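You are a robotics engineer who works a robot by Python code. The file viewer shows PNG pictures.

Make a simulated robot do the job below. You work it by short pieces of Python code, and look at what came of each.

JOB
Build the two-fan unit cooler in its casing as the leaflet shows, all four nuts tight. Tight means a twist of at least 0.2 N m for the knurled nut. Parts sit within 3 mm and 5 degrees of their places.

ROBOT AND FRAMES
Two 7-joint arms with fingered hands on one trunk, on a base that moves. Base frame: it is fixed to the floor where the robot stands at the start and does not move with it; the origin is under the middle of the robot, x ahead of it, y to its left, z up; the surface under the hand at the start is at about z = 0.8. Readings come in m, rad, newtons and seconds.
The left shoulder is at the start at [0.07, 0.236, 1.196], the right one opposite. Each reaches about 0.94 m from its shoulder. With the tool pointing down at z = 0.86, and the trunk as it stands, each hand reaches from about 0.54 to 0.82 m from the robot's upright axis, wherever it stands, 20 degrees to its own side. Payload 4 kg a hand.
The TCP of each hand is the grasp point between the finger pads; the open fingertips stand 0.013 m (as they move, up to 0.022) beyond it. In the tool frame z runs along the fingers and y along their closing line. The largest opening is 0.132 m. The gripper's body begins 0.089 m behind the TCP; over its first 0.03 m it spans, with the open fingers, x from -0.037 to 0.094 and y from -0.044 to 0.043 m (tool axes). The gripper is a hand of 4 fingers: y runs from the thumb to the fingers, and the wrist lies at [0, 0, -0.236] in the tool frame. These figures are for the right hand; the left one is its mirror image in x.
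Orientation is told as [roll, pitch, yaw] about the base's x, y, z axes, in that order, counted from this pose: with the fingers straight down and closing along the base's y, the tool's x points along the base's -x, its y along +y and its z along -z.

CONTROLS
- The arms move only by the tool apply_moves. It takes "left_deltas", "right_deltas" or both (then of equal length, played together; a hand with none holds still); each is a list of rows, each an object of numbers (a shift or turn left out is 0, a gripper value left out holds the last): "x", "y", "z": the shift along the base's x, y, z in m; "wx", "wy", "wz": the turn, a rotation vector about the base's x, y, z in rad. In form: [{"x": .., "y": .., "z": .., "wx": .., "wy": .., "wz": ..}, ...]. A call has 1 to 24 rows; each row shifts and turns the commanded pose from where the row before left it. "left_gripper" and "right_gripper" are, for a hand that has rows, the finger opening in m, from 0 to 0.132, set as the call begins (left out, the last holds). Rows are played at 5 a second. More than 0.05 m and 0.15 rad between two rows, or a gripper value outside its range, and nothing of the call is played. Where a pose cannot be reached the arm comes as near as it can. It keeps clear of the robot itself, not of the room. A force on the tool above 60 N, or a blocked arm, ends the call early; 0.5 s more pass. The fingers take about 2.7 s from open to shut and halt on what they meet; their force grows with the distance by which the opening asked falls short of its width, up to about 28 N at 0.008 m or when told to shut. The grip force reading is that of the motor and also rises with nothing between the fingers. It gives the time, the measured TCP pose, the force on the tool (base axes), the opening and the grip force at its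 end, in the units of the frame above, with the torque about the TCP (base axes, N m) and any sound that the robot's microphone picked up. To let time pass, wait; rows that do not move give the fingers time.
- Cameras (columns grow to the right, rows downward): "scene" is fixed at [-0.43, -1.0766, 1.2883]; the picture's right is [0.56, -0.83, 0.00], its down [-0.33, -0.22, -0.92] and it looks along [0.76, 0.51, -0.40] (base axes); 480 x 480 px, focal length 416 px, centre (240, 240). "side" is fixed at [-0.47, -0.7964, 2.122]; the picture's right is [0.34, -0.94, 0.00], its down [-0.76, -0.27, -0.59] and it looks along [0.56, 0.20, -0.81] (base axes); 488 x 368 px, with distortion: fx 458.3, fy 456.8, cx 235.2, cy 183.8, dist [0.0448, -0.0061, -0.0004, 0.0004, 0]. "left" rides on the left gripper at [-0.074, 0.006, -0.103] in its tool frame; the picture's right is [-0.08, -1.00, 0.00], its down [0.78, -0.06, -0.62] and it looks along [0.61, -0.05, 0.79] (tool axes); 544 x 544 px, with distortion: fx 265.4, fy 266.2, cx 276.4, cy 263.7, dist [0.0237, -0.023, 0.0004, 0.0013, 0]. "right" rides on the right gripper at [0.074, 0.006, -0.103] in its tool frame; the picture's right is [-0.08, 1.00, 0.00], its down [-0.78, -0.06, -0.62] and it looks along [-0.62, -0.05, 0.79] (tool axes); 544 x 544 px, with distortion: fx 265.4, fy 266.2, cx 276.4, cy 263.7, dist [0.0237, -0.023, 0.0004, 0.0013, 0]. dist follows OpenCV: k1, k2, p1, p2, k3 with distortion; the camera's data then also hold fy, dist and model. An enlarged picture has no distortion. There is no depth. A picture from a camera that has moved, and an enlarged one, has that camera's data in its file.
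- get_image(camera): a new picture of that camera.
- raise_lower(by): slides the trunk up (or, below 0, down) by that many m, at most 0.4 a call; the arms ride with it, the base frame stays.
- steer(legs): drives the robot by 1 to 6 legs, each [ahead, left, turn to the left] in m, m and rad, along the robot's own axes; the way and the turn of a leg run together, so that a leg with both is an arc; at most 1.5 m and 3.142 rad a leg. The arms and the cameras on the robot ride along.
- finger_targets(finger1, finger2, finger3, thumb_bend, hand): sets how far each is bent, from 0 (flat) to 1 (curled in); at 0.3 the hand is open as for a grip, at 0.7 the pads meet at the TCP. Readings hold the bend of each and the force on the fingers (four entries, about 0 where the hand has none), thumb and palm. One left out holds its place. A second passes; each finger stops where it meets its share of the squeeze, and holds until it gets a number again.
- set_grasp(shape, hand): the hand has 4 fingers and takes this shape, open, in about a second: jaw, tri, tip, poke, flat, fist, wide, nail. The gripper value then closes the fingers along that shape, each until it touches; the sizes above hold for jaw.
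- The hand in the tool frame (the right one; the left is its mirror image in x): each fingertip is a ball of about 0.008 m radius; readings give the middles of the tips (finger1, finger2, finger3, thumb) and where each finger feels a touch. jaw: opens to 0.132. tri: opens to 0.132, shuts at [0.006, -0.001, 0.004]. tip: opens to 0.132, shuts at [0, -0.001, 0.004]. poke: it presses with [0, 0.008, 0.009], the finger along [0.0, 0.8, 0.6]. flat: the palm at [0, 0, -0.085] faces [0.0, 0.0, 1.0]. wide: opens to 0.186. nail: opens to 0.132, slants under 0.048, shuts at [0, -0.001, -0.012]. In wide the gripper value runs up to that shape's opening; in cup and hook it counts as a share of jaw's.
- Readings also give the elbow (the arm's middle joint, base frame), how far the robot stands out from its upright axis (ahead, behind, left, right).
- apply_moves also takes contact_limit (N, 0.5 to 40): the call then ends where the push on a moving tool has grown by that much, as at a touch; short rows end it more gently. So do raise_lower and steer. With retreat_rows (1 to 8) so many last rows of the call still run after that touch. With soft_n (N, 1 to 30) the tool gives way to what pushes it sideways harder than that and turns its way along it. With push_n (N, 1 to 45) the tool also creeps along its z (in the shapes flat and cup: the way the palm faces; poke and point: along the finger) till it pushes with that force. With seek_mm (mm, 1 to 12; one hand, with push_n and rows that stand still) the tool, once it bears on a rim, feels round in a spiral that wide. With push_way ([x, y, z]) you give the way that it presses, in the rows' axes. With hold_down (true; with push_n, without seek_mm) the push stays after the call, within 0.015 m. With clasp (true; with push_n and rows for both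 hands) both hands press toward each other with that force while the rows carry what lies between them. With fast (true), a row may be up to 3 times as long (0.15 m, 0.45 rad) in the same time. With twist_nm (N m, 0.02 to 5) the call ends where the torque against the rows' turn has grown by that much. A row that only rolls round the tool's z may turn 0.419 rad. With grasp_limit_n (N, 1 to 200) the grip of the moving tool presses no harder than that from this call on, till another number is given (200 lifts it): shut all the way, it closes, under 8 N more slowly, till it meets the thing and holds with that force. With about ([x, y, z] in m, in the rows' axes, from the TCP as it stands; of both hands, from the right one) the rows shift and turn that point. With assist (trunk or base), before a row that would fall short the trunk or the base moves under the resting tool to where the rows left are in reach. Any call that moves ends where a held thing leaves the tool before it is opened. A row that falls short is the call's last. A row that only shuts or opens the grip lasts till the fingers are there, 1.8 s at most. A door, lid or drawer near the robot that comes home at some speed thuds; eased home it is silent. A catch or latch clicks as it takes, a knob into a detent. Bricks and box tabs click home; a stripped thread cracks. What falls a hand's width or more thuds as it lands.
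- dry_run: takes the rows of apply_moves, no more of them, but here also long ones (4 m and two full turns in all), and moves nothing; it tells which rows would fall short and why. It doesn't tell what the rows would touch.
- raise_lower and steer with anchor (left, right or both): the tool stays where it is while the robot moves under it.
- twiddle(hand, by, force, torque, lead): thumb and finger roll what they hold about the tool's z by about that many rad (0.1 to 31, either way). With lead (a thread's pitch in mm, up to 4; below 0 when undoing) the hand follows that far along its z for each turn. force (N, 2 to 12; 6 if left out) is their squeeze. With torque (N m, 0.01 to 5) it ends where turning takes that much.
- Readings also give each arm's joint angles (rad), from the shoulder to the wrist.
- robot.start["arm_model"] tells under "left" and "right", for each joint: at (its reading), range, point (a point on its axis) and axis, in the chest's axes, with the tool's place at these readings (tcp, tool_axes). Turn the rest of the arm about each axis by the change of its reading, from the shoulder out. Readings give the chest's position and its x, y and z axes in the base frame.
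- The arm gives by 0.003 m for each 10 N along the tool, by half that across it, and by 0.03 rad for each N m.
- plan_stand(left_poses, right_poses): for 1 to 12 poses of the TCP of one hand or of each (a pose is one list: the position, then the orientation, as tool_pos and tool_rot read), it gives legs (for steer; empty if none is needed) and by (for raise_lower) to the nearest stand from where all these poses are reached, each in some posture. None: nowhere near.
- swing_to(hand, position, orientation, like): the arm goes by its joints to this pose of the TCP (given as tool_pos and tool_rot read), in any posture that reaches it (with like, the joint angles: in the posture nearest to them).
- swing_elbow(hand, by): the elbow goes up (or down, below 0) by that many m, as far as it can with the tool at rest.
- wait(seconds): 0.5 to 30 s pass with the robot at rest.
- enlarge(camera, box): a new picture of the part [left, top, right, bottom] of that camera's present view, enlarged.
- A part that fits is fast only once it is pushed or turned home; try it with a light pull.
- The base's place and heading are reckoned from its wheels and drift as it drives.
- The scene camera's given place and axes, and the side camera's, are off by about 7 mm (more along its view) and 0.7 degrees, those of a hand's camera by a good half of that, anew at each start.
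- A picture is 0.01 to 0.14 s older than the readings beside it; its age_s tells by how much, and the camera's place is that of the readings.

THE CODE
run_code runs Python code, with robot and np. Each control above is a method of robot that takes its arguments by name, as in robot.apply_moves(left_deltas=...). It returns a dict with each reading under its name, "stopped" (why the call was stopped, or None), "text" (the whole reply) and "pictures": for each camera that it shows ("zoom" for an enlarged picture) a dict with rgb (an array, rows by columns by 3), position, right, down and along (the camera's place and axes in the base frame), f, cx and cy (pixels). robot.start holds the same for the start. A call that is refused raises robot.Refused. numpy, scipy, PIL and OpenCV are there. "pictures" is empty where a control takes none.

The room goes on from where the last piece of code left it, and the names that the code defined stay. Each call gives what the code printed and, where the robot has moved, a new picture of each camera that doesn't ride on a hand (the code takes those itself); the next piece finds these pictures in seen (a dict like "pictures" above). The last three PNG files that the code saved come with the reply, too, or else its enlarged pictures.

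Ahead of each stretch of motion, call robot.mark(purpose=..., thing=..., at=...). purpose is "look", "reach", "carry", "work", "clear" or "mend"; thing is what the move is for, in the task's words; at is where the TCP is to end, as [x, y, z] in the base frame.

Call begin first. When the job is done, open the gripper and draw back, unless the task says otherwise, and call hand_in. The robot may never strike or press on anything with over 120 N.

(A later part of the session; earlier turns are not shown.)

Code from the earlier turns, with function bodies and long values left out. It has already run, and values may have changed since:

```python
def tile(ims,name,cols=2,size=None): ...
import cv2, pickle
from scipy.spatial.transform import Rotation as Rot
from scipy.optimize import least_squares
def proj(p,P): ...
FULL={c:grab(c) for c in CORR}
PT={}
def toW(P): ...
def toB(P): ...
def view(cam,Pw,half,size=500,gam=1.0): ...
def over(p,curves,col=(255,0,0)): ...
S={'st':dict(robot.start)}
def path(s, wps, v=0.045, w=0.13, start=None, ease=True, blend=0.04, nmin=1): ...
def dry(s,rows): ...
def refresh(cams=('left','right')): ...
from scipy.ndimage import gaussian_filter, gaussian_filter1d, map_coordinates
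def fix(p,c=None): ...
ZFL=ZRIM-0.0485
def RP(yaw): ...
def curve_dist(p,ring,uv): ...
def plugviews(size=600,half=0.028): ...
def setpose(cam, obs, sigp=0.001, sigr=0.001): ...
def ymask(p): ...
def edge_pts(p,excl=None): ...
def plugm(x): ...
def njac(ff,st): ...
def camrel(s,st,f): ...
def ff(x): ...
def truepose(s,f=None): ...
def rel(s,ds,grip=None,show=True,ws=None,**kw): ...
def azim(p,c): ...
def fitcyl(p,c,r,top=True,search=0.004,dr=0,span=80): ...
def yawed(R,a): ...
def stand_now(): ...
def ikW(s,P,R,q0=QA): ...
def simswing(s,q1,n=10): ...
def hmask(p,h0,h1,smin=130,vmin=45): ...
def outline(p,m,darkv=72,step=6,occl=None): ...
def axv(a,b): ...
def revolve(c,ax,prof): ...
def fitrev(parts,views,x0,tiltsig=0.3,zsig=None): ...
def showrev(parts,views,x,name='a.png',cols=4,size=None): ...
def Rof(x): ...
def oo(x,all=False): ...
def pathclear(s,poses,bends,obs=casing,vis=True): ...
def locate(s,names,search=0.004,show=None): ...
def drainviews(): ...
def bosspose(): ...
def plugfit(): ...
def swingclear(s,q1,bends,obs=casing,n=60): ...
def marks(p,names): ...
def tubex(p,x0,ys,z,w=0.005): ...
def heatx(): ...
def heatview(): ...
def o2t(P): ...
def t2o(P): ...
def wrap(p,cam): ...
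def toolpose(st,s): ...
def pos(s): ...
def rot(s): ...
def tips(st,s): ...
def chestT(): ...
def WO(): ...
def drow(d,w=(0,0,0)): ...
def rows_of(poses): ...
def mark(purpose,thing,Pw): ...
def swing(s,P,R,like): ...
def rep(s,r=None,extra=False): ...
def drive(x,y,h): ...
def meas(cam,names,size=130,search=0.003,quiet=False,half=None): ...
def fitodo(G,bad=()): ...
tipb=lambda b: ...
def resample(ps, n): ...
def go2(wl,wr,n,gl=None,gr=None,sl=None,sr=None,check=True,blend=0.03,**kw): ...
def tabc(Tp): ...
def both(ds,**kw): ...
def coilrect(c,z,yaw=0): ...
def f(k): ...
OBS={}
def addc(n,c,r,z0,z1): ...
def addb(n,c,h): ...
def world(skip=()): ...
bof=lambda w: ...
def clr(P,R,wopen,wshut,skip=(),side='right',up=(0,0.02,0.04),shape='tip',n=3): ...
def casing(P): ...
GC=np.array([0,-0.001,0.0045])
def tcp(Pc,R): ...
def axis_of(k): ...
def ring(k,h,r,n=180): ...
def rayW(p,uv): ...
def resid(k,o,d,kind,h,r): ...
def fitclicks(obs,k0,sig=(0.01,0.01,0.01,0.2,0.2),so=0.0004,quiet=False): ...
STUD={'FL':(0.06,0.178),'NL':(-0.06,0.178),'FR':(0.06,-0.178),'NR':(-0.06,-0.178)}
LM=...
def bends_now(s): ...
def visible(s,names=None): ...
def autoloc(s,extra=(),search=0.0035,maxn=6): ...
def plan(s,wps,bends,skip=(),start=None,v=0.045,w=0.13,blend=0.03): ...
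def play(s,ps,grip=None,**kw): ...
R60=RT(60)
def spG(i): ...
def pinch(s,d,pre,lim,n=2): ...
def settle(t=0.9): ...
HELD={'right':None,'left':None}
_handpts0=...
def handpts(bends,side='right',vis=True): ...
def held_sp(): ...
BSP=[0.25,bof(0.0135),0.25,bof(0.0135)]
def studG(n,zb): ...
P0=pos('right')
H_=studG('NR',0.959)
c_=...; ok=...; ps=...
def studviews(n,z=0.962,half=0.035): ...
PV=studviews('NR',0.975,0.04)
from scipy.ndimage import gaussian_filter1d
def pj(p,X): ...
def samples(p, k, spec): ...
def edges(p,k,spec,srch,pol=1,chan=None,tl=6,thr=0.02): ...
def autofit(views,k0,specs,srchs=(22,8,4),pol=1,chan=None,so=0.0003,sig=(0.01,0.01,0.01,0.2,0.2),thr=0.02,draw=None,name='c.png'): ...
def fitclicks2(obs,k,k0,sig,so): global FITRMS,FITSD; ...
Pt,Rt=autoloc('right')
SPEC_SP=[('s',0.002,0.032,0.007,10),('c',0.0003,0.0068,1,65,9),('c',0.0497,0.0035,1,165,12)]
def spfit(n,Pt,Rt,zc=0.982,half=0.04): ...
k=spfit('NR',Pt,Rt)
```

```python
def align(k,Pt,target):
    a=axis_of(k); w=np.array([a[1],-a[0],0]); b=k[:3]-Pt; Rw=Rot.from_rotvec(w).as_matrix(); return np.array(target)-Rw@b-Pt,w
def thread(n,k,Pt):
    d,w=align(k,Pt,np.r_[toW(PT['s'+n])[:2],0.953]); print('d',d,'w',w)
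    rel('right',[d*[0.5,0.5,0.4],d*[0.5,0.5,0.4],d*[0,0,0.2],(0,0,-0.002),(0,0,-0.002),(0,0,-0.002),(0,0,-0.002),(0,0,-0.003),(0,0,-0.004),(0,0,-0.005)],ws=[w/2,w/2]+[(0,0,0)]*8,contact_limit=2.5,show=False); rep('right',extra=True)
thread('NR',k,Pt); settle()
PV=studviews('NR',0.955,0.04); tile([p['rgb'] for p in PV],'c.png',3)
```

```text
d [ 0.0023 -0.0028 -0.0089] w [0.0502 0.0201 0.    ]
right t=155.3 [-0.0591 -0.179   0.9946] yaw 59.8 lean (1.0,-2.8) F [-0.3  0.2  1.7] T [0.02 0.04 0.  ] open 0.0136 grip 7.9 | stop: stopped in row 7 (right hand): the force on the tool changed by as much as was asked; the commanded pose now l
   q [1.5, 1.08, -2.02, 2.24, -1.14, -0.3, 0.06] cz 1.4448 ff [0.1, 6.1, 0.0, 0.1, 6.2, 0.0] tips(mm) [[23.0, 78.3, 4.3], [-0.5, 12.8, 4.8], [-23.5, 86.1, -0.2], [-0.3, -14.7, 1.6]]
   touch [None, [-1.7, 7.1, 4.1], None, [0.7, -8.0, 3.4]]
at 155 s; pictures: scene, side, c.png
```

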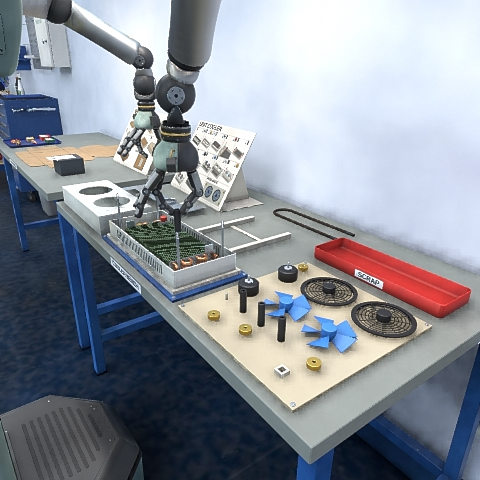

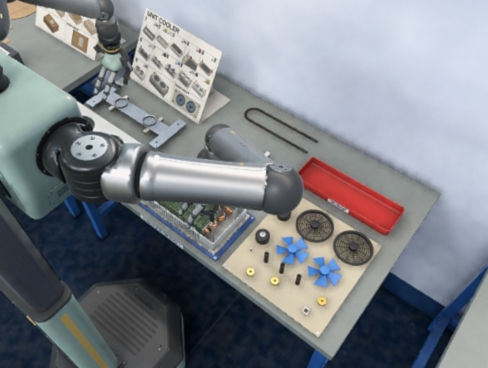

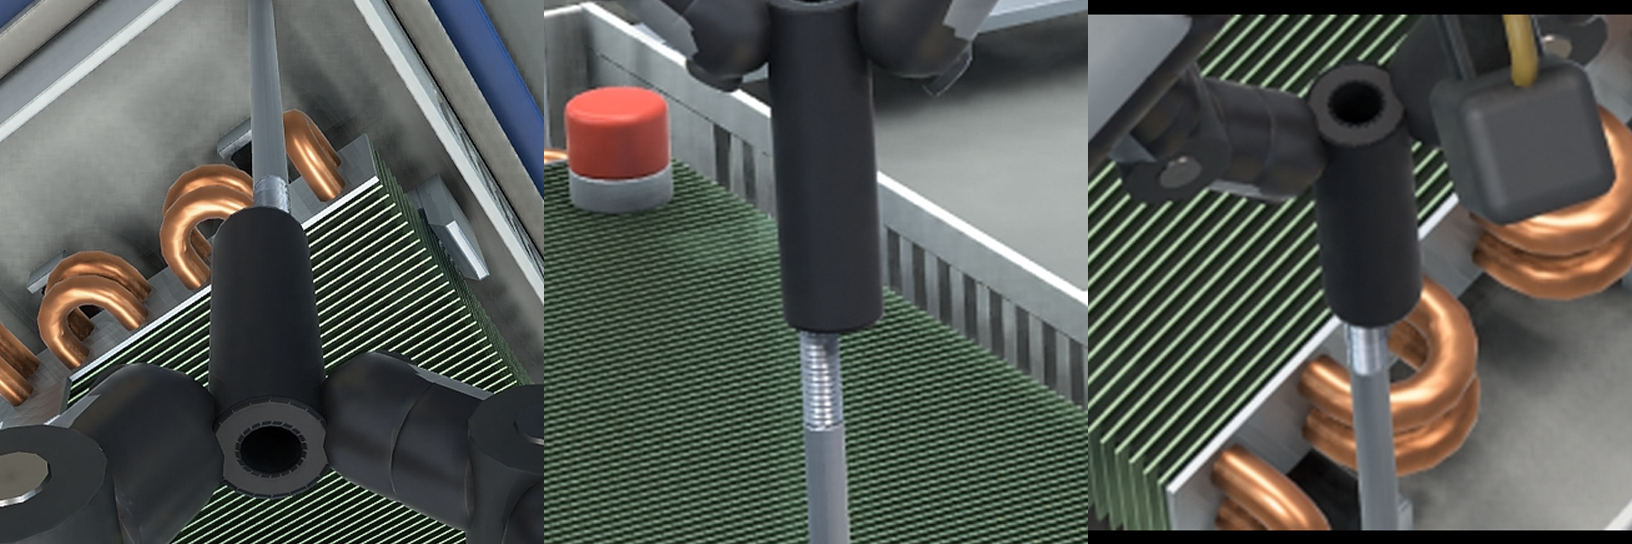

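```python
print(S['last']['stopped'])
Pt1=Pt.copy(); Pt,Rt=autoloc('right'); print('moved',Pt-Pt1)
k=spfit('NR',Pt,Rt,zc=0.968); print('top in tool',Rt.T@(k[:3]+axis_of(k)*0.05-Pt))
r=robot.dry_run(right_deltas=[drow((0,0,0))]); print(r['text'], {k_:v for k_,v in r.items() if k_ not in('text','pictures')})
```

```text
stopped in row 7 (right hand): the force on the tool changed by as much as was asked; the commanded pose now lies on the row's line, as far along as the tool got
right jNR [-1.  -0.3]; jFR [-1.9 -0.2]
true [-0.0582 -0.1785  0.9947] read [-0.0591 -0.179   0.9946] res [ 0.02  0.01 -0.03  0.02]
moved [ 0.0041 -0.0037 -0.0138]
base [-0.0581 -0.1789  0.9486] tilt deg [-0.1  0.5] sd [0.24 0.3  0.33 0.1  0.11] n 115 rms 0.13
top in tool [-0.0002  0.0002 -0.0039]
every row is in reach
right fingertips at the last pose, as now bent (base frame): [[0.128, -0.44, 0.993], [0.188, -0.475, 0.99], [0.158, -0.404, 0.999], [0.206, -0.496, 0.992]] {'stopped': None, 'every row is in reach': '', 'right fingertips at the last pose, as now bent (base frame)': [[0.128, -0.44, 0.993], [0.188, -0.475, 0.99], [0.158, -0.404, 0.999], [0.206, -0.496, 0.992]]}
at 155 s; pictures: scene, side, l1.png, c.png
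```

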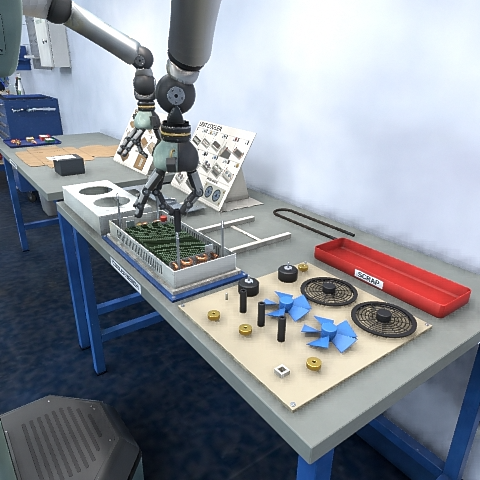

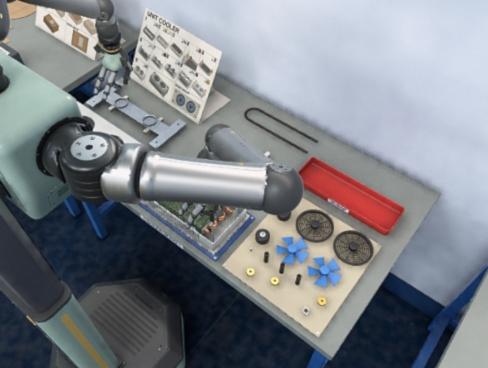

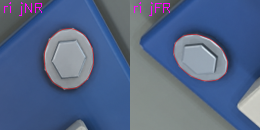

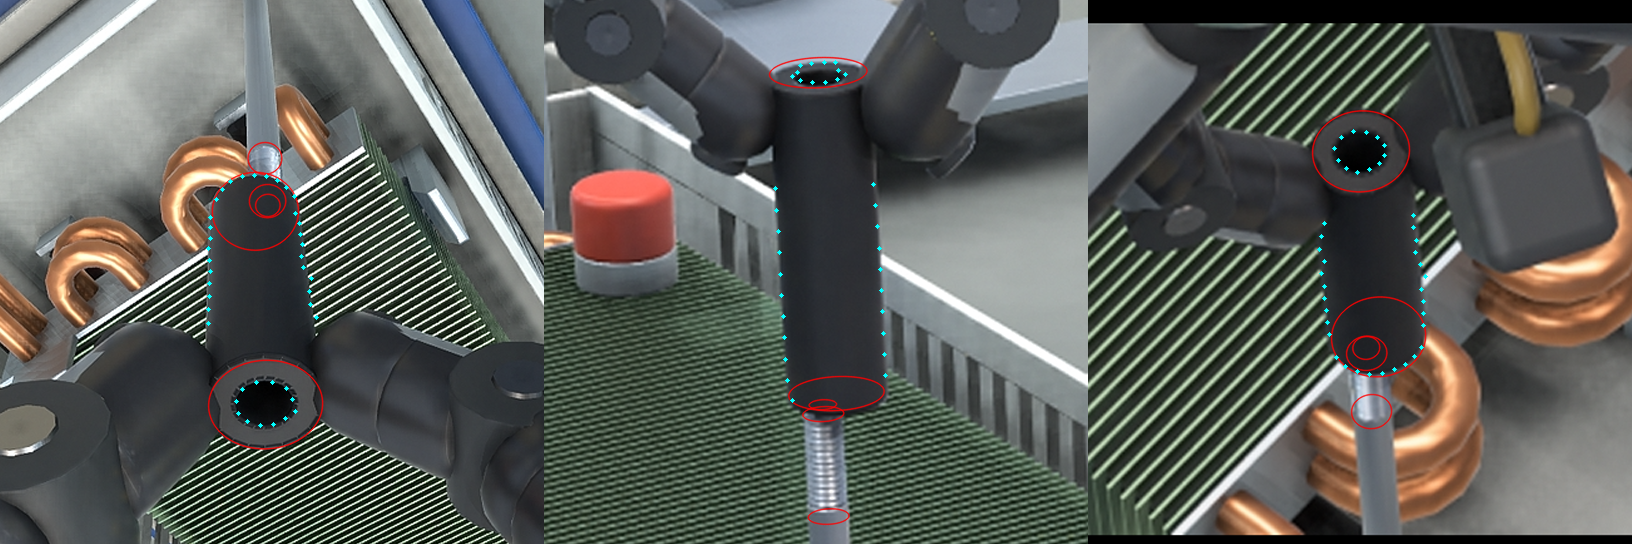

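```python
LSP=0.0515
SPEC_SP=[('s',0.002,0.032,0.007,10),('c',0.0003,0.0068,1,65,9),('c',LSP-0.0003,0.0035,1,165,12)]
def spfit(n,Pt,Rt,zc=0.982,half=0.04):
    c=np.r_[STUD[n],zc]; PV=[view(cam,c,half,544) for cam in ('right','scene','side')]; ks=np.r_[STUD[n],0.947,0,0]
    k0=np.r_[Pt+Rt@[0,-0.001,0.048],0,0]
    return autofit(PV,k0,SPEC_SP,srchs=(26,14,7,4),thr=0.008,sig=(0.005,0.005,0.002,0.1,0.1),draw=lambda k:[ring(k,0,0.007),ring(k,LSP,0.007),ring(ks,0,0.002),ring(ks,-0.0015,0.003),ring(ks,-0.018,0.003)])
k=spfit('NR',Pt,Rt,zc=0.968)
d=np.r_[toW(PT['sNR'])[:2]-k[:2],0]; print(d)
```

```text
base [-0.0575 -0.1781  0.9471] tilt deg [-0.7 -0.4] sd [0.23 0.35 0.36 0.09 0.1 ] n 123 rms 0.14
[-0.0024  0.0003  0.    ]
at 155 s; pictures: c.png
```

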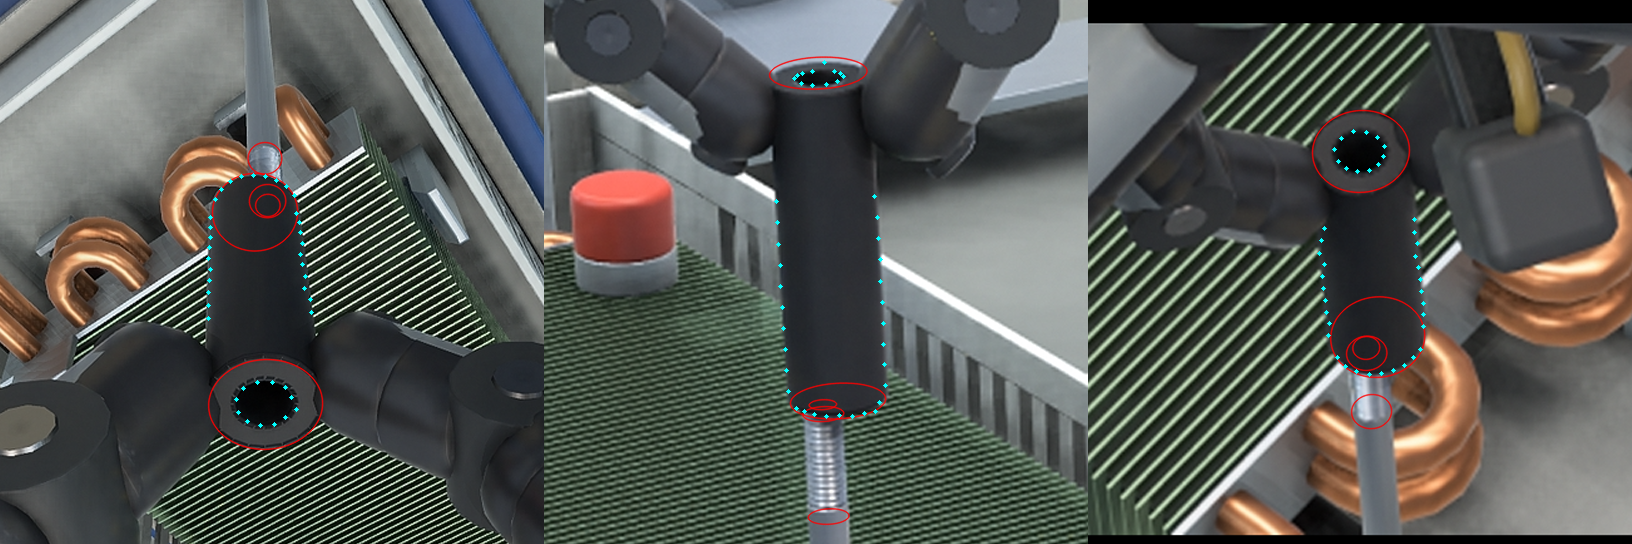

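```python
rel('right',[(-0.0011,0.0001,0.0012),(-0.0011,0.0001,0),(0,0,-0.001),(0,0,-0.0015),(0,0,-0.002),(0,0,-0.003),(0,0,-0.004),(0,0,-0.005)],contact_limit=4,show=False); rep('right',extra=True); settle()
PV=studviews('NR',0.955,0.04); tile([p['rgb'] for p in PV],'c.png',3)
```

```text
right t=157.0 [-0.0599 -0.1787  0.9933] yaw 59.8 lean (1.0,-2.8) F [-0.5  0.5 -0.6] T [ 0.02  0.01 -0.02] open 0.0139 grip 7.2 | stop: stopped in row 6 (right hand): the force on the tool changed by as much as was asked; the commanded pose now l
   q [1.5, 1.08, -2.02, 2.25, -1.14, -0.3, 0.07] cz 1.4448 ff [0.0, 6.2, 0.0, 0.0, 6.1, 0.0] tips(mm) [[23.0, 78.3, 4.3], [-0.6, 11.4, 3.7], [-23.5, 86.1, -0.2], [-0.4, -15.7, 2.9]]
   touch [None, [-0.8, 6.5, 3.7], None, [0.8, -8.7, 3.4]]
at 157 s; pictures: scene, side, c.png
```

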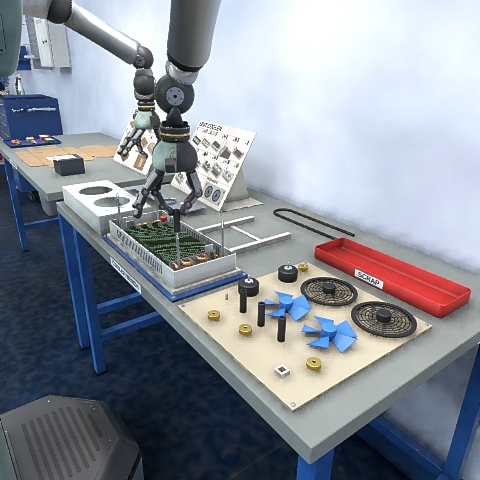

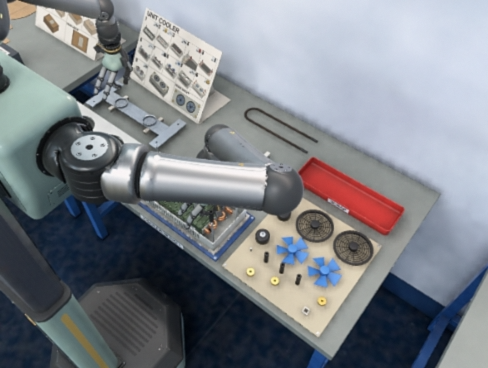

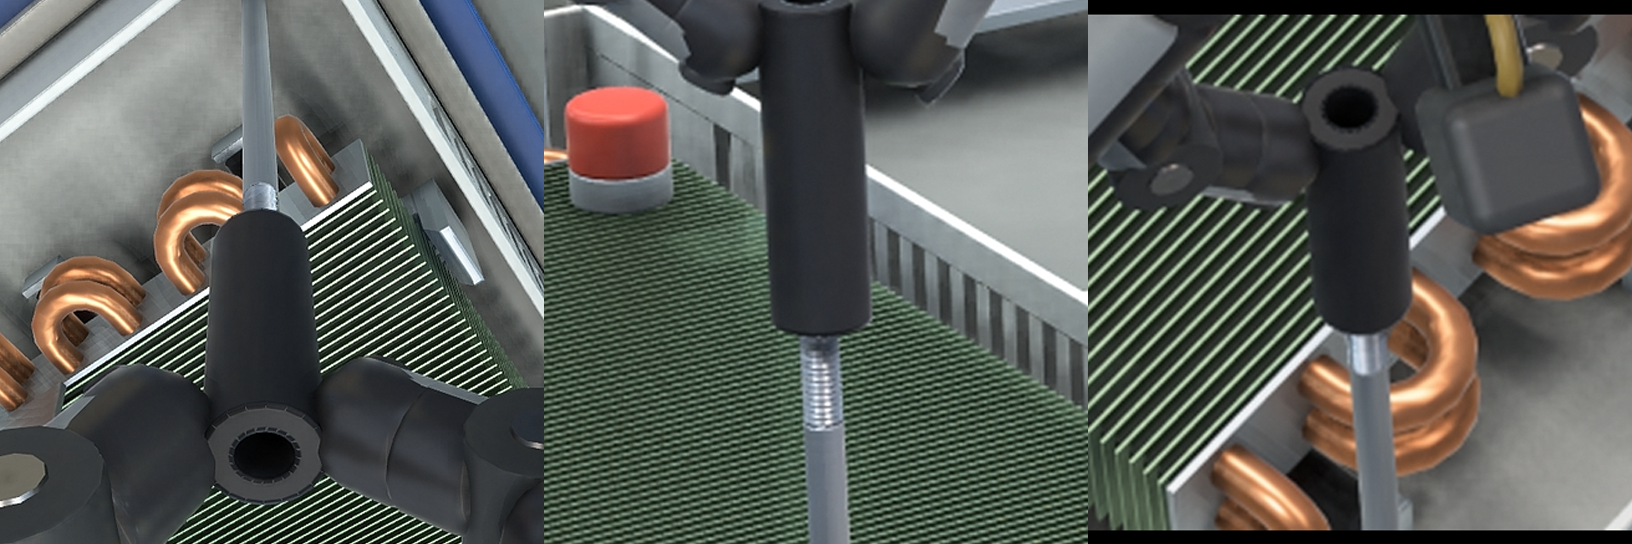

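```python
Pt,Rt=autoloc('right'); 
k=spfit('NR',Pt,Rt,zc=0.968); print(toW(PT['sNR'])-k[:3])
ks=np.r_[toW(PT['sNR']),0,0]; c=toW(PT['sNR'])-[0,0,0.008]
PV=[view(cam,c,0.015,544) for cam in ('right','scene','side')]
tile([over(p,[ring(k,0.0003,0.0068),ring(ks,0,0.002),ring(ks,-0.0015,0.003),ring(ks,-0.018,0.003)]) for p in PV],'b.png',3)
```

```text
right jNR [ 1.  -0.7]; jFR [ 1.  -0.9]
true [-0.0602 -0.1774  0.9937] read [-0.0599 -0.1787  0.9933] res [-0.01 -0.04  0.03  0.04]
base [-0.0593 -0.1775  0.9467] tilt deg [ 0.  -0.5] sd [0.23 0.33 0.34 0.09 0.1 ] n 123 rms 0.12
[-0.0006 -0.0003  0.0003]
at 157 s; pictures: l1.png, c.png, b.png
```

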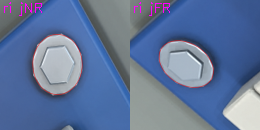

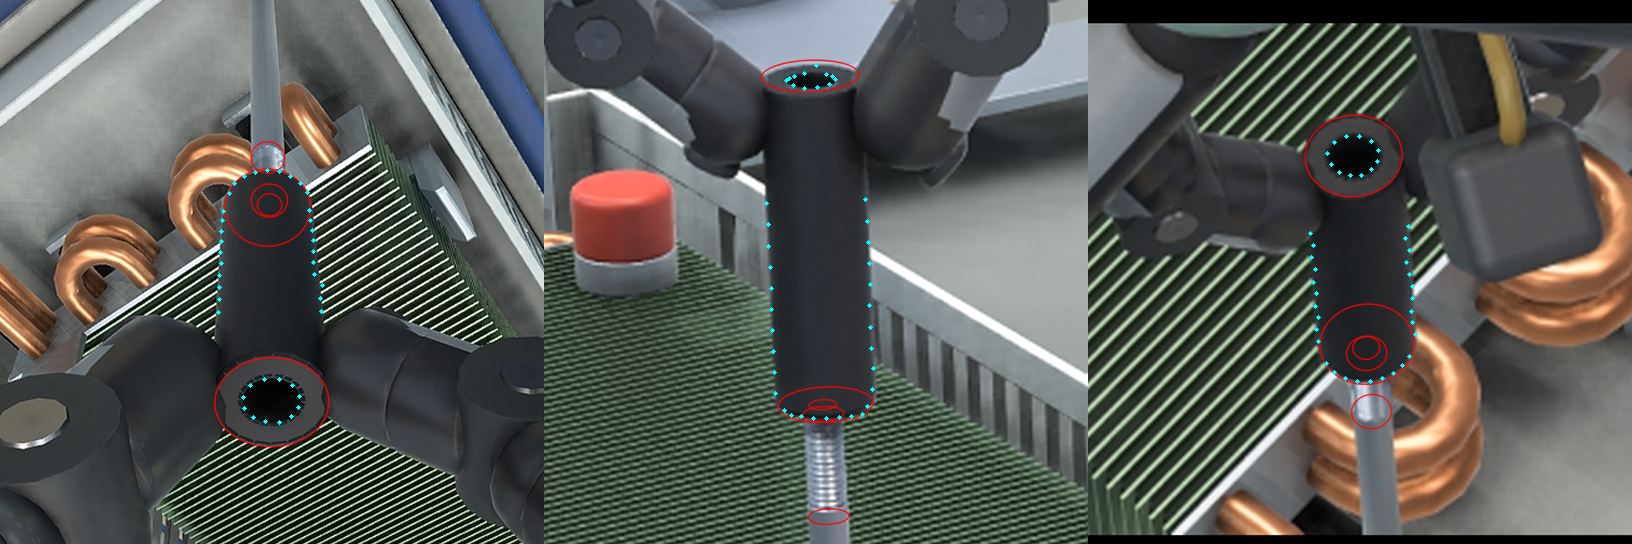

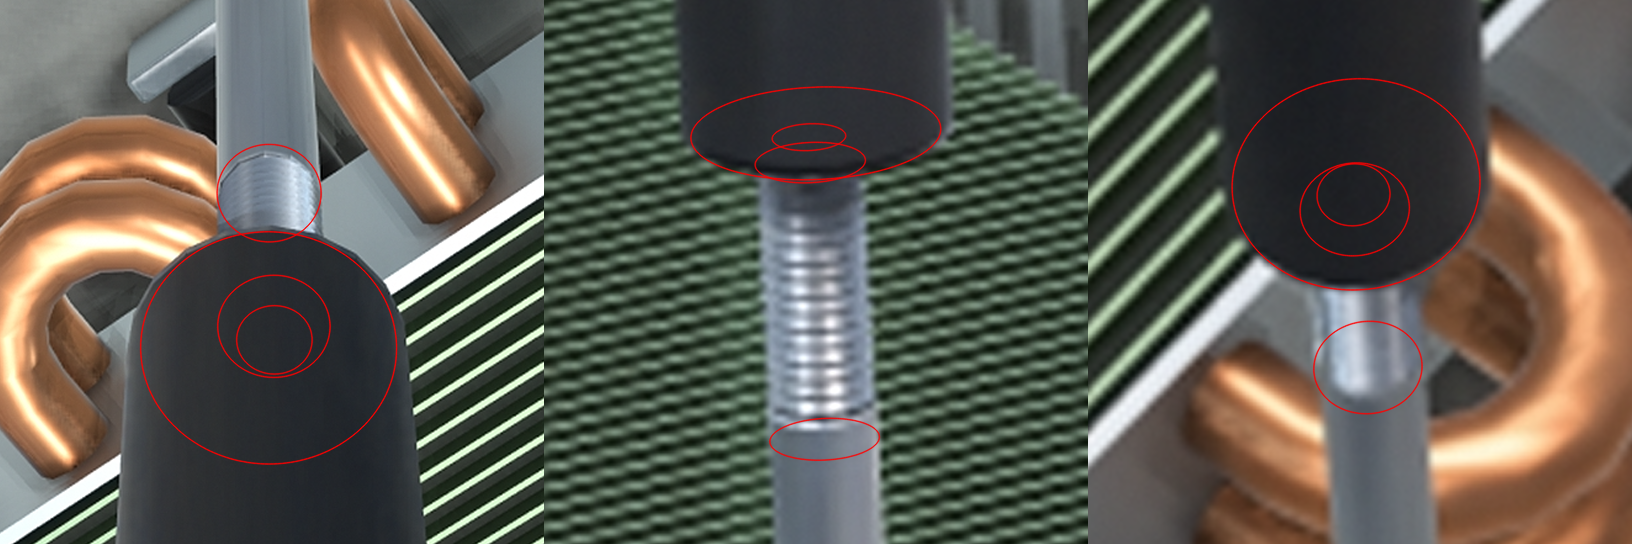

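```python
def mkspec(L,r=0.0075): return [('s',0.002,0.032,r,10),('c',0.0003,r-0.0002,1,65,9),('c',L-0.0003,0.0035,1,165,12)]
cc=np.r_[STUD['NR'],0.968]; PV=[view(cam,cc,0.04,544) for cam in ('right','scene','side')]
for L in (0.050,0.0505,0.051,0.0515,0.052):
    print(L,end=' '); kk=autofit(PV,k,mkspec(L),srchs=(10,6,4),thr=0.008,sig=(0.005,0.005,0.002,0.1,0.1))
# the spacers that still stand on the board give the length
c2=toW(PT['sp3']); PB=[view(cam,c2-[0,0,0.025],0.035,544) for cam in ('scene','side')]
kb=np.r_[c2[:2],0.8104,0,0]
tile([over(p,[ring(kb,0.0003,0.0073),ring(kb,0.0497,0.0073),ring(kb,0.0497,0.0035)]) for p in PB],'b.png',2)
```

```text
0.05 base [-0.059  -0.1771  0.9468] tilt deg [0.6 0.1] sd [0.24 0.29 0.58 0.1  0.13] n 123 rms 0.16
0.0505 base [-0.0589 -0.1769  0.9466] tilt deg [ 0.3 -0.2] sd [0.23 0.28 0.46 0.1  0.12] n 123 rms 0.15
0.051 base [-0.0587 -0.1766  0.9462] tilt deg [ 0.  -0.5] sd [0.24 0.3  0.41 0.09 0.11] n 123 rms 0.13
0.0515 base [-0.0585 -0.1764  0.9458] tilt deg [-0.2 -0.9] sd [0.25 0.32 0.38 0.09 0.11] n 123 rms 0.14
0.052 base [-0.0587 -0.1766  0.9462] tilt deg [-0.4 -1.2] sd [0.25 0.3  0.59 0.1  0.11] n 123 rms 0.12
at 157 s; pictures: b.png
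```

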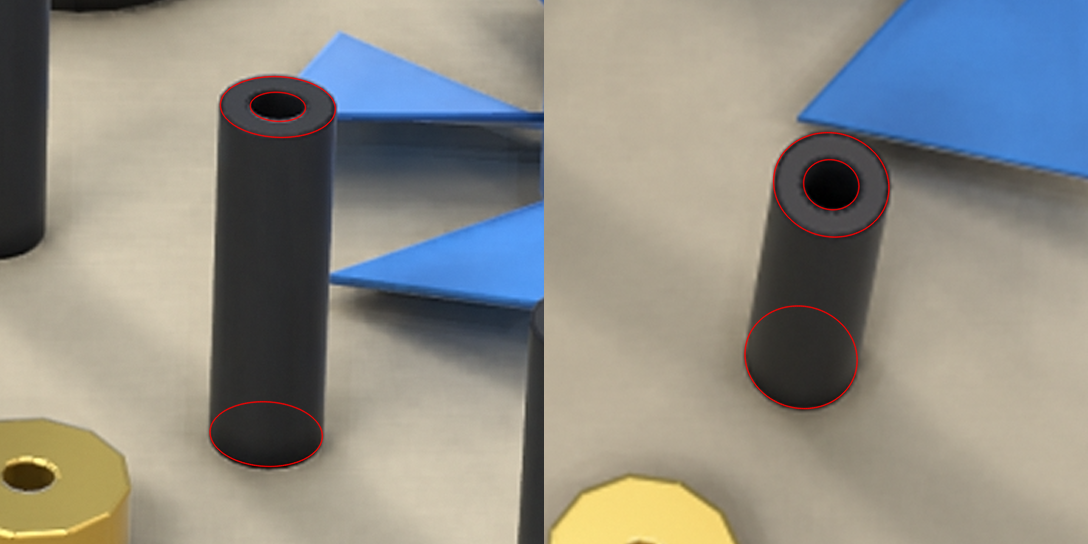

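```python
LSP=0.0503; SPEC_SP=mkspec(LSP)
rel('right',[(-0.0006,-0.0006,0.0006),(-0.0005,-0.0005,0),(0,0,-0.001),(0,0,-0.0015),(0,0,-0.002),(0,0,-0.003),(0,0,-0.004),(0,0,-0.005)],contact_limit=4,show=False); rep('right',extra=True); settle()
PV=studviews('NR',0.955,0.04); tile([p['rgb'] for p in PV],'c.png',3)
```

```text
right t=159.1 [-0.0617 -0.1801  0.9789] yaw 59.8 lean (1.0,-2.8) F [-0.2  0.3 -0.4] T [0.03 0.01 0.04] open 0.0138 grip 8.0 | stop: -
   q [1.46, 1.07, -2.03, 2.22, -1.1, -0.33, 0.03] cz 1.4448 ff [0.0, 6.0, 0.0, 0.1, 6.1, 0.0] tips(mm) [[23.0, 78.3, 4.3], [-0.6, 11.4, 3.7], [-23.5, 86.1, -0.2], [-0.4, -15.7, 2.9]]
   touch [None, [-1.4, 5.8, 4.1], None, [1.6, -8.2, 2.9]]
at 159 s; pictures: scene, side, c.png
```

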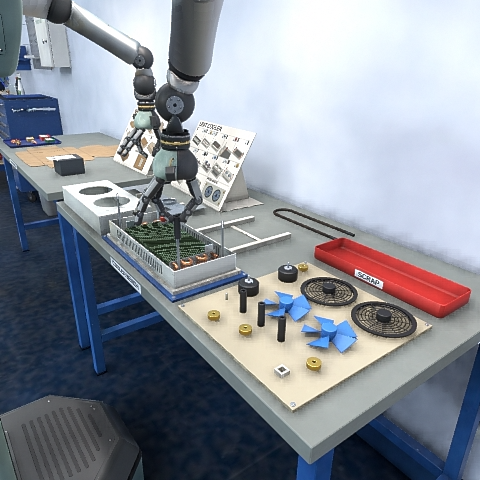

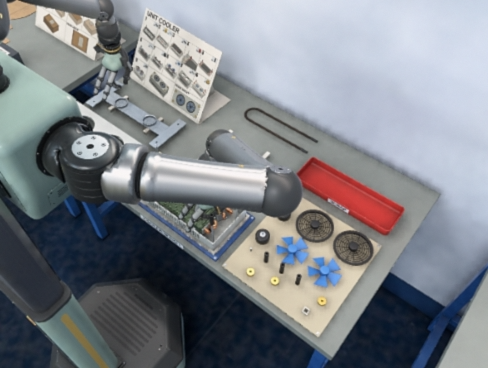

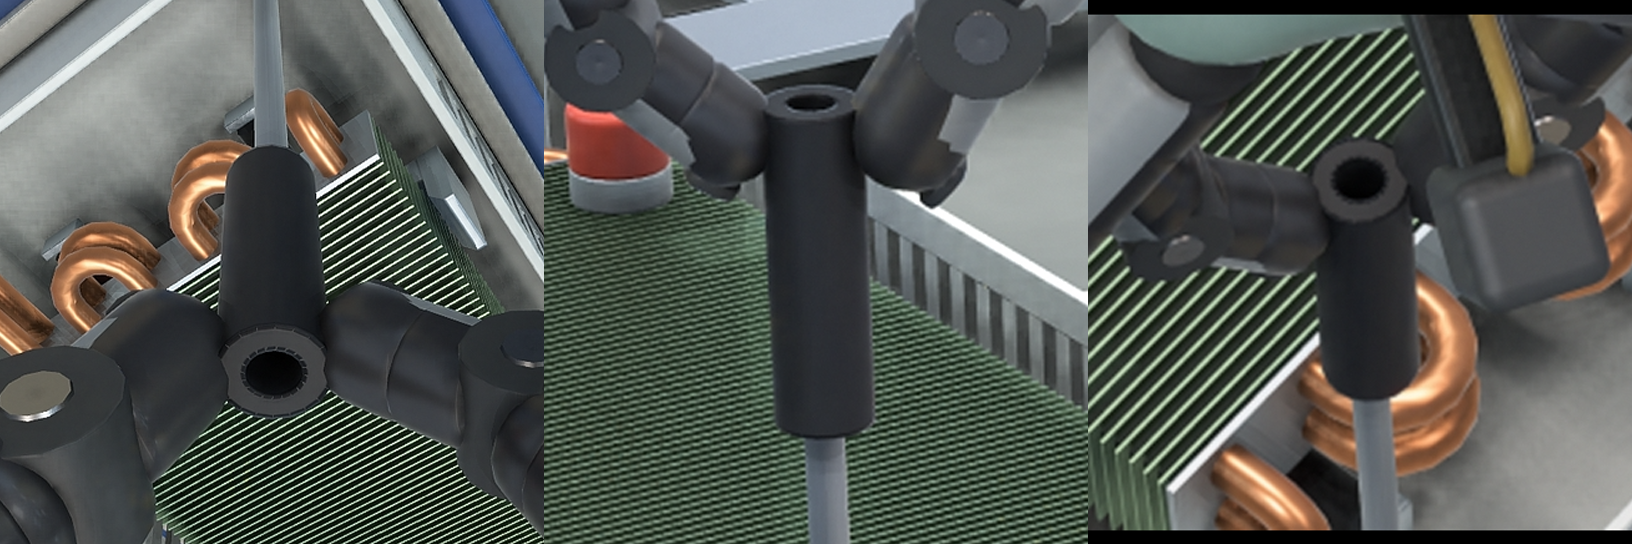

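```python
def lowest(n,Rn):
    h=HELD['right']; HELD['right']=None; best=None
    for z in np.arange(0.892,0.868,-0.0005):
        v=clr(np.r_[np.array(STUD[n])-(Rn@GC)[:2],z],Rn,0.021,0.012,('stud'+n,),n=1,up=(0,0.03,0.06))[0]
        if v[1]<3: break
        best=z
    HELD['right']=h; return best,v
zl,v=lowest('NR',rot('right')); print(zl,v)
def slide(dz):
    n=int(np.ceil(dz/0.010))+2; wt=np.ones(n); wt[0]=0.6; wt[-2]=0.6; wt[-1]=0.3
    rel('right',[(0,0,-dz*x/wt.sum()) for x in wt],show=False); rep('right',extra=True)
slide(0.9787-zl); settle()
PV=studviews('NR',0.87,0.05); tile([p['rgb'] for p in PV],'c.png',3)
```

```text
0.8780000000000016 ('wallN', np.float64(2.8))
right t=162.0 [-0.062  -0.1792  0.8792] yaw 59.8 lean (1.0,-2.8) F [0.3 0.3 0.6] T [-0.01 -0.03  0.  ] open 0.0132 grip 7.7 | stop: -
   q [1.24, 0.96, -2.09, 1.97, -0.85, -0.42, -0.14] cz 1.4456 ff [0.0, 5.9, 0.0, 0.1, 6.4, 0.1] tips(mm) [[23.0, 78.3, 4.3], [0.1, 11.5, 4.2], [-23.5, 86.1, -0.2], [-0.4, -14.5, 3.3]]
   touch [None, [-0.8, 6.3, 4.2], None, [0.3, -8.6, 3.1]]
at 162 s; pictures: scene, side, c.png
```

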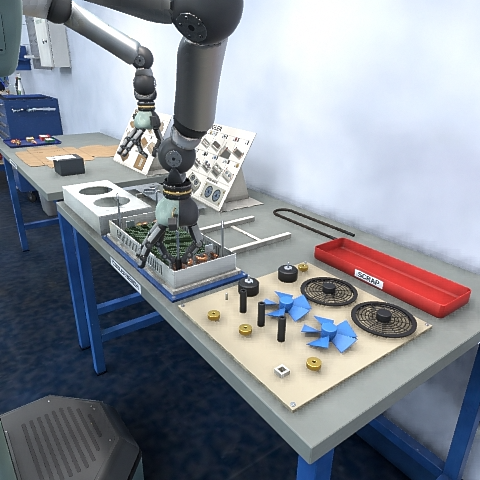

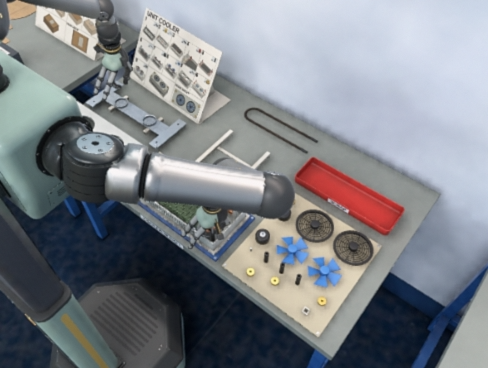

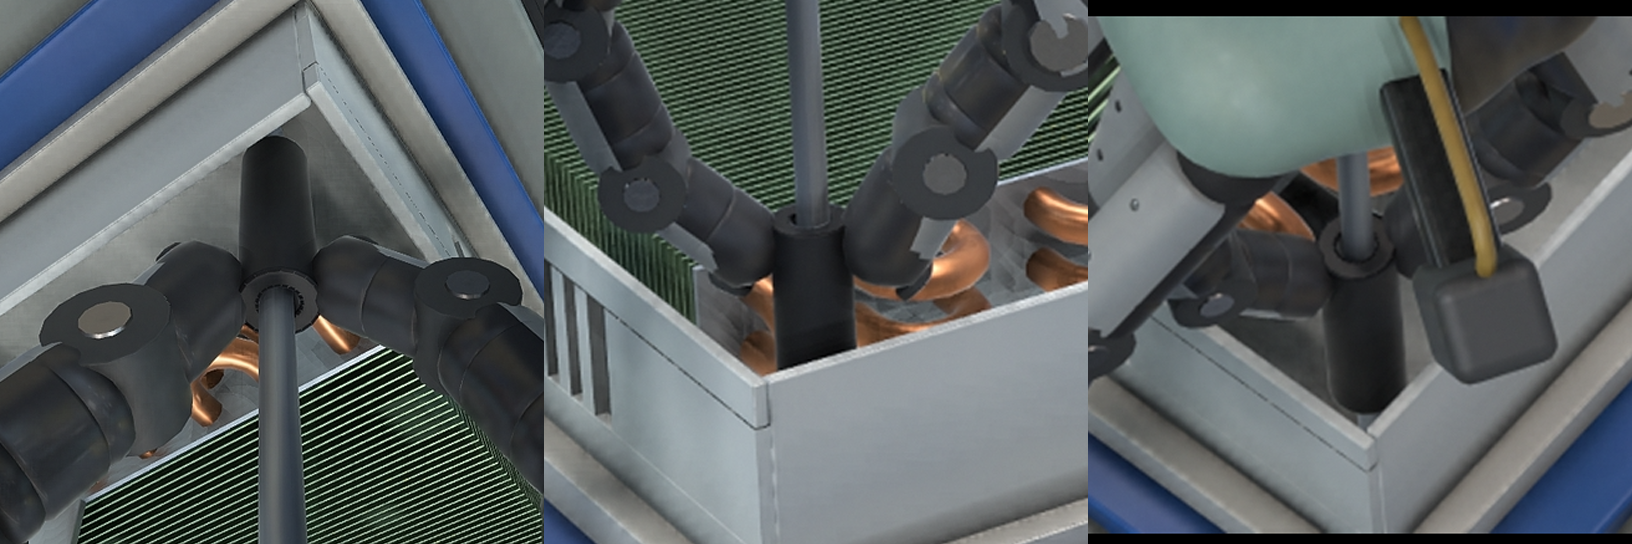

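```python
def plan2(s,wps,tail,bends,skip=(),start=None,v=0.045,w=0.13,blend=0.03,head=()):
    # wps end at the top of the tail; tail: list of downward steps (m), head: upward steps before
    P0,R0=start if start else (pos(s),rot(s)); hs=[(np.array(P0),R0)]
    for dz in head: hs.append((hs[-1][0]+[0,0,dz],R0))
    ps=hs[:-1]+path(s,wps,start=hs[-1],v=v,w=w,blend=blend)
    for dz in tail: ps.append((ps[-1][0]-[0,0,dz],ps[-1][1]))
    c=pathclear(s,ps,bends,obs=world(skip)); t=dry(s,rows_of(ps)); print(len(ps)-1,'rows; clearance',c[:2],np.round(c[3],3),t)
    return ps,c[0],'every row' in t
TAIL=[0.016,0.011,0.007,0.004,0.002]
def release_sp(n,i):
    mark('clear','spacer %d'%i,pos('right')+[0,0,0.09]); rel('right',[(0,0,0)],grip=0.021,show=False); HELD['right']=None
    addc('spF'+n,STUD[n],0.0075,ZFL,0.866); print('released',S['st']['right_opening'],S['st']['right_finger forces'],S['last'].get('heard'))
def to_spacer(n,i,via=()):
    P0=pos('right'); G=spG(i); top=G+[0,0,0.012+sum(TAIL)]
    wps=[(np.r_[P0[:2],0.975],rot('right'))]+list(via)+[(np.r_[G[:2]+0.3*(P0[:2]-G[:2])/max(np.linalg.norm(P0[:2]-G[:2])/0.1,1),0.965],R60),(top,R60)]
    ps,c,ok=plan2('right',wps,TAIL,tipb(bof(0.024)),skip=('sp%d'%i,'spF'+n),blend=0.02)
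    c2=pathclear('right',ps[2:],tipb(bof(0.027)),obs=world(('sp%d'%i,'stud'+n,'spF'+n))); print(c2)
    assert ok and c>0.002 and c2[0]>0.007
    mark('reach','spacer %d'%i,G); play('right',ps,grip=0.026); settle()
    Pt,Rt=autoloc('right',['sp%d'%i]); print('planned',ps[-1][0],'to go (tool)',Rt.T@(G-Pt)); return Pt,Rt
release_sp('NR',1); settle()
tile([p['rgb'] for p in studviews('NR',0.86,0.04)],'b.png',3)
ZSP=0.8545
Pt,Rt=to_spacer('NR',2)
```

```text
released 0.0197 [0.0, 0.0, 0.1, 0.1, 0.0, 0.0] None
13 rows; clearance (0.0079, 'studNR') [-0.061 -0.184  0.954] every row is in reach
(0.0276, 'fan1', 71, array([-0.0059, -0.3498,  0.871 ]))
right t=166.5 [-0.0063 -0.3498  0.8694] yaw 60.1 lean (0.2,-0.1) F [ 0.1 -0.7  0.9] T [-0.02 -0.01  0.03] open 0.0245 grip 0.1 | stop: -
right sp2 [ 0.1 -1. ]; sp3 [ 0.1 -0.8]; nut2 [ 0.4 -0.2]; nut1 [ 0.4 -0.8]; bNL [ 0.4 -0.9]; jFR [-0.1 -1.3]
true [-0.0059 -0.3497  0.8689] read [-0.0063 -0.3498  0.8694] res [ 0.04  0.11  0.18  0.18 -0.12 -0.37 -0.01 -0.01 -0.13  0.    0.06  0.03]
planned [-0.0059 -0.3498  0.871 ] to go (tool) [ 0.0001 -0.0001  0.0099]
at 167 s; pictures: scene, side, b.png, l1.png
```

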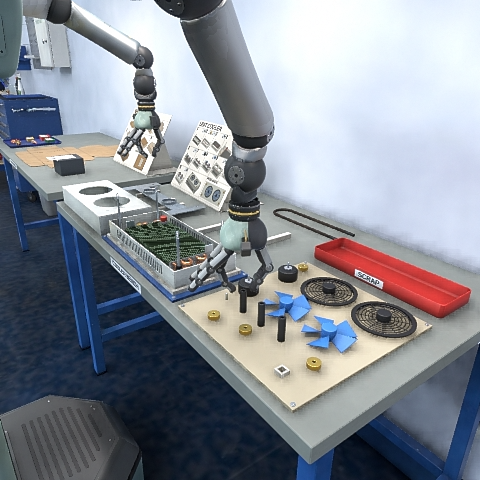

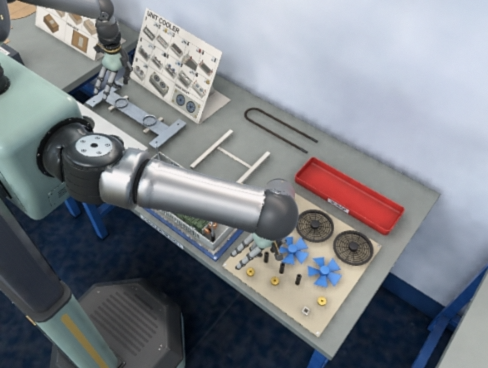

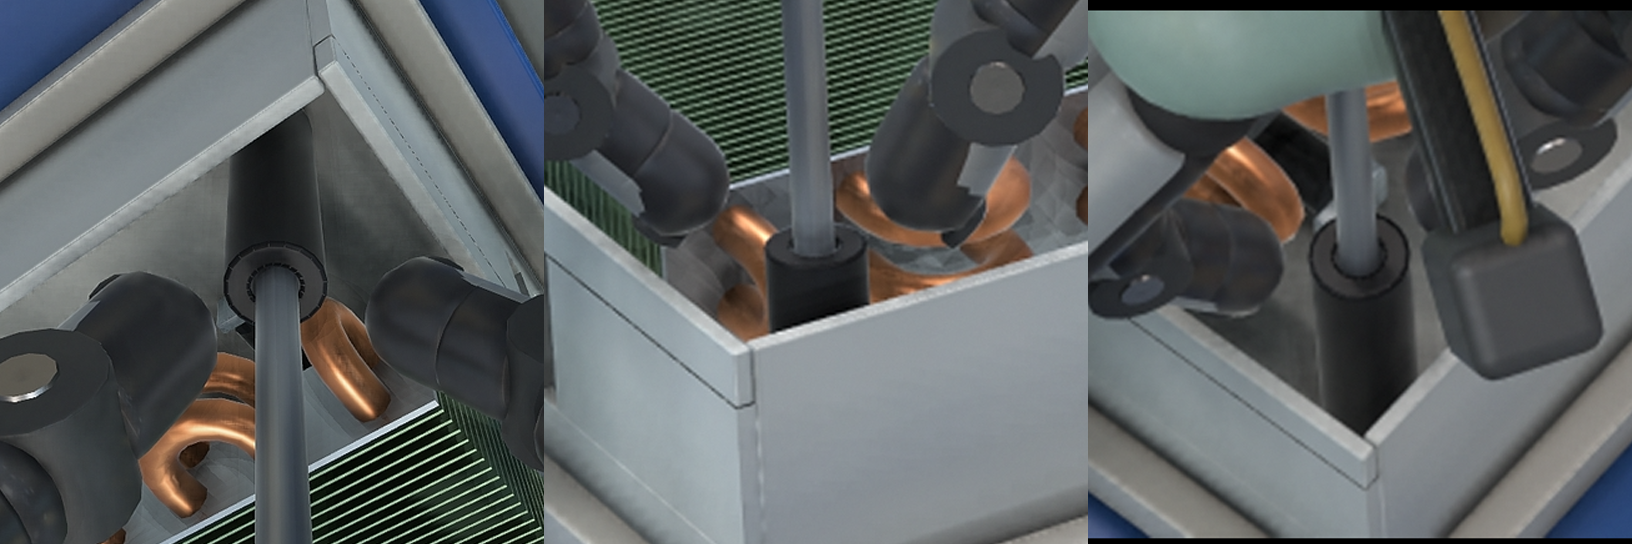

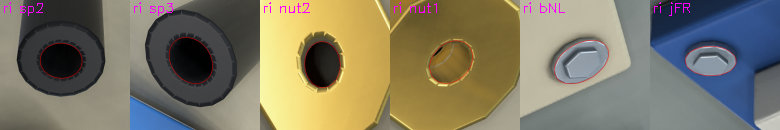

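```python
def take_sp(i,Pt):
    d=spG(i)-Pt; rel('right',[d*[1,1,0.55],d*[0,0,0.3],d*[0,0,0.15]],grip=0.020,show=False); settle(0.6)
    Pt,Rt=autoloc('right',['sp%d'%i]); e=Rt.T@(spG(i)-Pt); print('left (tool)',e)
    rows=[spG(i)-Pt,(0,0,0)] if abs(e[0])>0.0006 or abs(e[2])>0.0012 else [(0,0,0)]
    assert abs(e[0])<0.0016
    rel('right',rows,grip=0.0,grasp_limit_n=7.5,show=False)
    if S['st']['right_gripper_force']<6: rel('right',[(0,0,0)],show=False)
    rep('right',extra=True); LM.remove('sp%d'%i); del OBS['sp%d'%i]; HELD['right']=held_sp(); settle(0.5)
    c=toW(PT['sp%d'%i]); ks=np.r_[c[:2],0.8105,0,0]; refresh(('right',))
    tile([over(p,[ring(ks,0,0.0075),ring(ks,0.05,0.0075)]) for p in (view('right',c-[0,0,0.02],0.035,400),view('scene',c-[0,0,0.022],0.035,400))],'c.png',2)
take_sp(2,Pt)
```

```text
right sp2 [ 0.2 -1.9]; sp3 [ 0.2 -1.1]; nut2 [ 0.8 -0.6]; nut1 [ 1.3 -1.6]; bNL [ 1.2 -2.2]; jFR [-0.5 -2.9]
true [-0.0055 -0.3507  0.8589] read [-0.0068 -0.351   0.8591] res [-0.01  0.09  0.18  0.23 -0.17 -0.26  0.21 -0.15 -0.23  0.05  0.04  0.04]
left (tool) [-0.0005  0.0008 -0.0001]
right t=168.8 [-0.0069 -0.3509  0.8591] yaw 60.1 lean (0.2,-0.2) F [ 0.2  0.4 -1.4] T [0.01 0.   0.  ] open 0.0107 grip 7.1 | stop: -
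   q [1.29, 1.14, -2.13, 1.63, -0.76, -0.16, -0.58] cz 1.4421 ff [0.0, 6.7, 0.1, 0.0, 6.5, 0.1] tips(mm) [[23.0, 93.9, -5.2], [-0.4, 12.0, 5.1], [-23.0, 92.6, -4.0], [-0.2, -15.5, 2.7]]
   meanF [0.1 0.2 0.2]   touch [None, [0.1, 6.3, 5.5], None, [0.7, -8.1, 2.0]]
at 169 s; pictures: scene, side, l1.png, c.png
```

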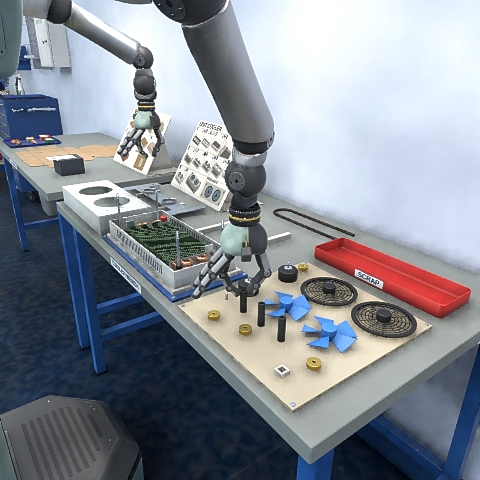

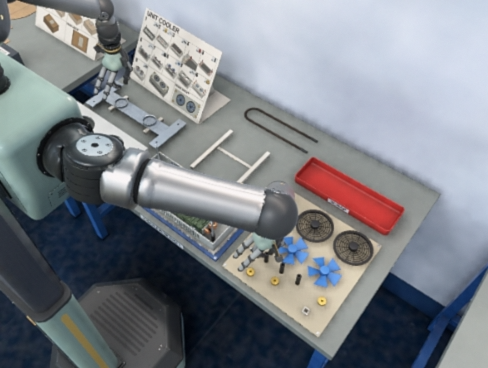

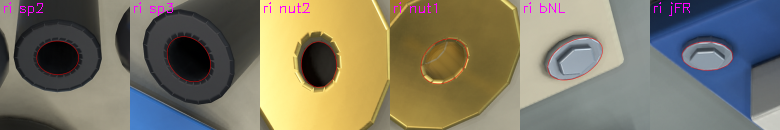

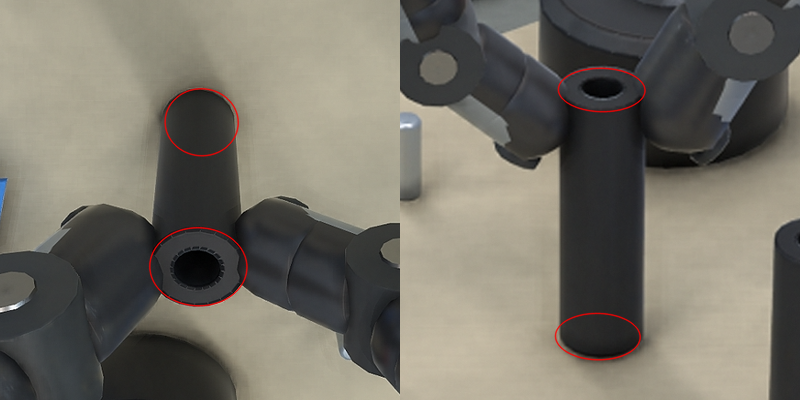

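```python
wpre=np.radians(2.0)*np.array([0.5,0.866,0]); RSP=Rot.from_rotvec(wpre).as_matrix()@R60
print('tool z',RSP[:,2],'spacer axis if rolled 2 deg:',RSP@R60.T@np.array([-0.866*0.035,0.5*0.035,1]))
TAIL2=[0.009,0.006,0.004,0.002]
def carry_sp(i,n,via=()):
    P0=pos('right'); H_=np.r_[STUD[n],0.957+0.0485]-np.r_[(RSP@GC)[:2],0]; top=H_+[0,0,sum(TAIL2)]
    u=(P0-H_)[:2]; u/=np.linalg.norm(u)
    wps=[(np.r_[P0[:2]-0.02*u,0.975],R60)]+list(via)+[(top+np.r_[0.03*u,0.002],RSP),(top,RSP)]
    ps,c,ok=plan2('right',wps,TAIL2,BSP,skip=('board',),head=[0.006,0.014],blend=0.025,v=0.04)
    assert ok and c>0.006
    mark('carry','spacer %d'%i,np.r_[H_[:2],0.879]); play('right',ps); settle()
    Pt,Rt=autoloc('right'); print('planned',ps[-1][0]); k=spfit(n,Pt,Rt); print('to go',toW(PT['s'+n])-k[:3],'top in tool',Rt.T@(k[:3]+axis_of(k)*LSP-Pt)); return k,Pt,Rt
k,Pt,Rt=carry_sp(2,'FR')
```

```text
tool z [-0.0302  0.0174 -0.9994] spacer axis if rolled 2 deg: [-0.0001  0.      1.0006]
14 rows; clearance (0.0092, 'studFR') [ 0.059 -0.178  1.006] every row is in reach
right t=172.0 [ 0.0626 -0.1774  1.0044] yaw 60.2 lean (1.7,-0.8) F [-1.1  0.6  0.7] T [-0.02 -0.02 -0.02] open 0.01 grip 7.1 | stop: -
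right jFR [-0.4  0.2]; nut4 [-0.5  0.1]
true [ 0.0619 -0.1767  1.0052] read [ 0.0626 -0.1774  1.0044] res [-0.02 -0.05  0.01  0.05]
planned [ 0.0593 -0.1776  1.0055]
base [ 0.0624 -0.1764  0.957 ] tilt deg [-0.1  0.5] sd [0.24 0.26 0.35 0.09 0.1 ] n 122 rms 0.09
to go [-0.0025 -0.0017 -0.0099] top in tool [-0.0008 -0.     -0.0021]
at 172 s; pictures: scene, side, l1.png, c.png
```

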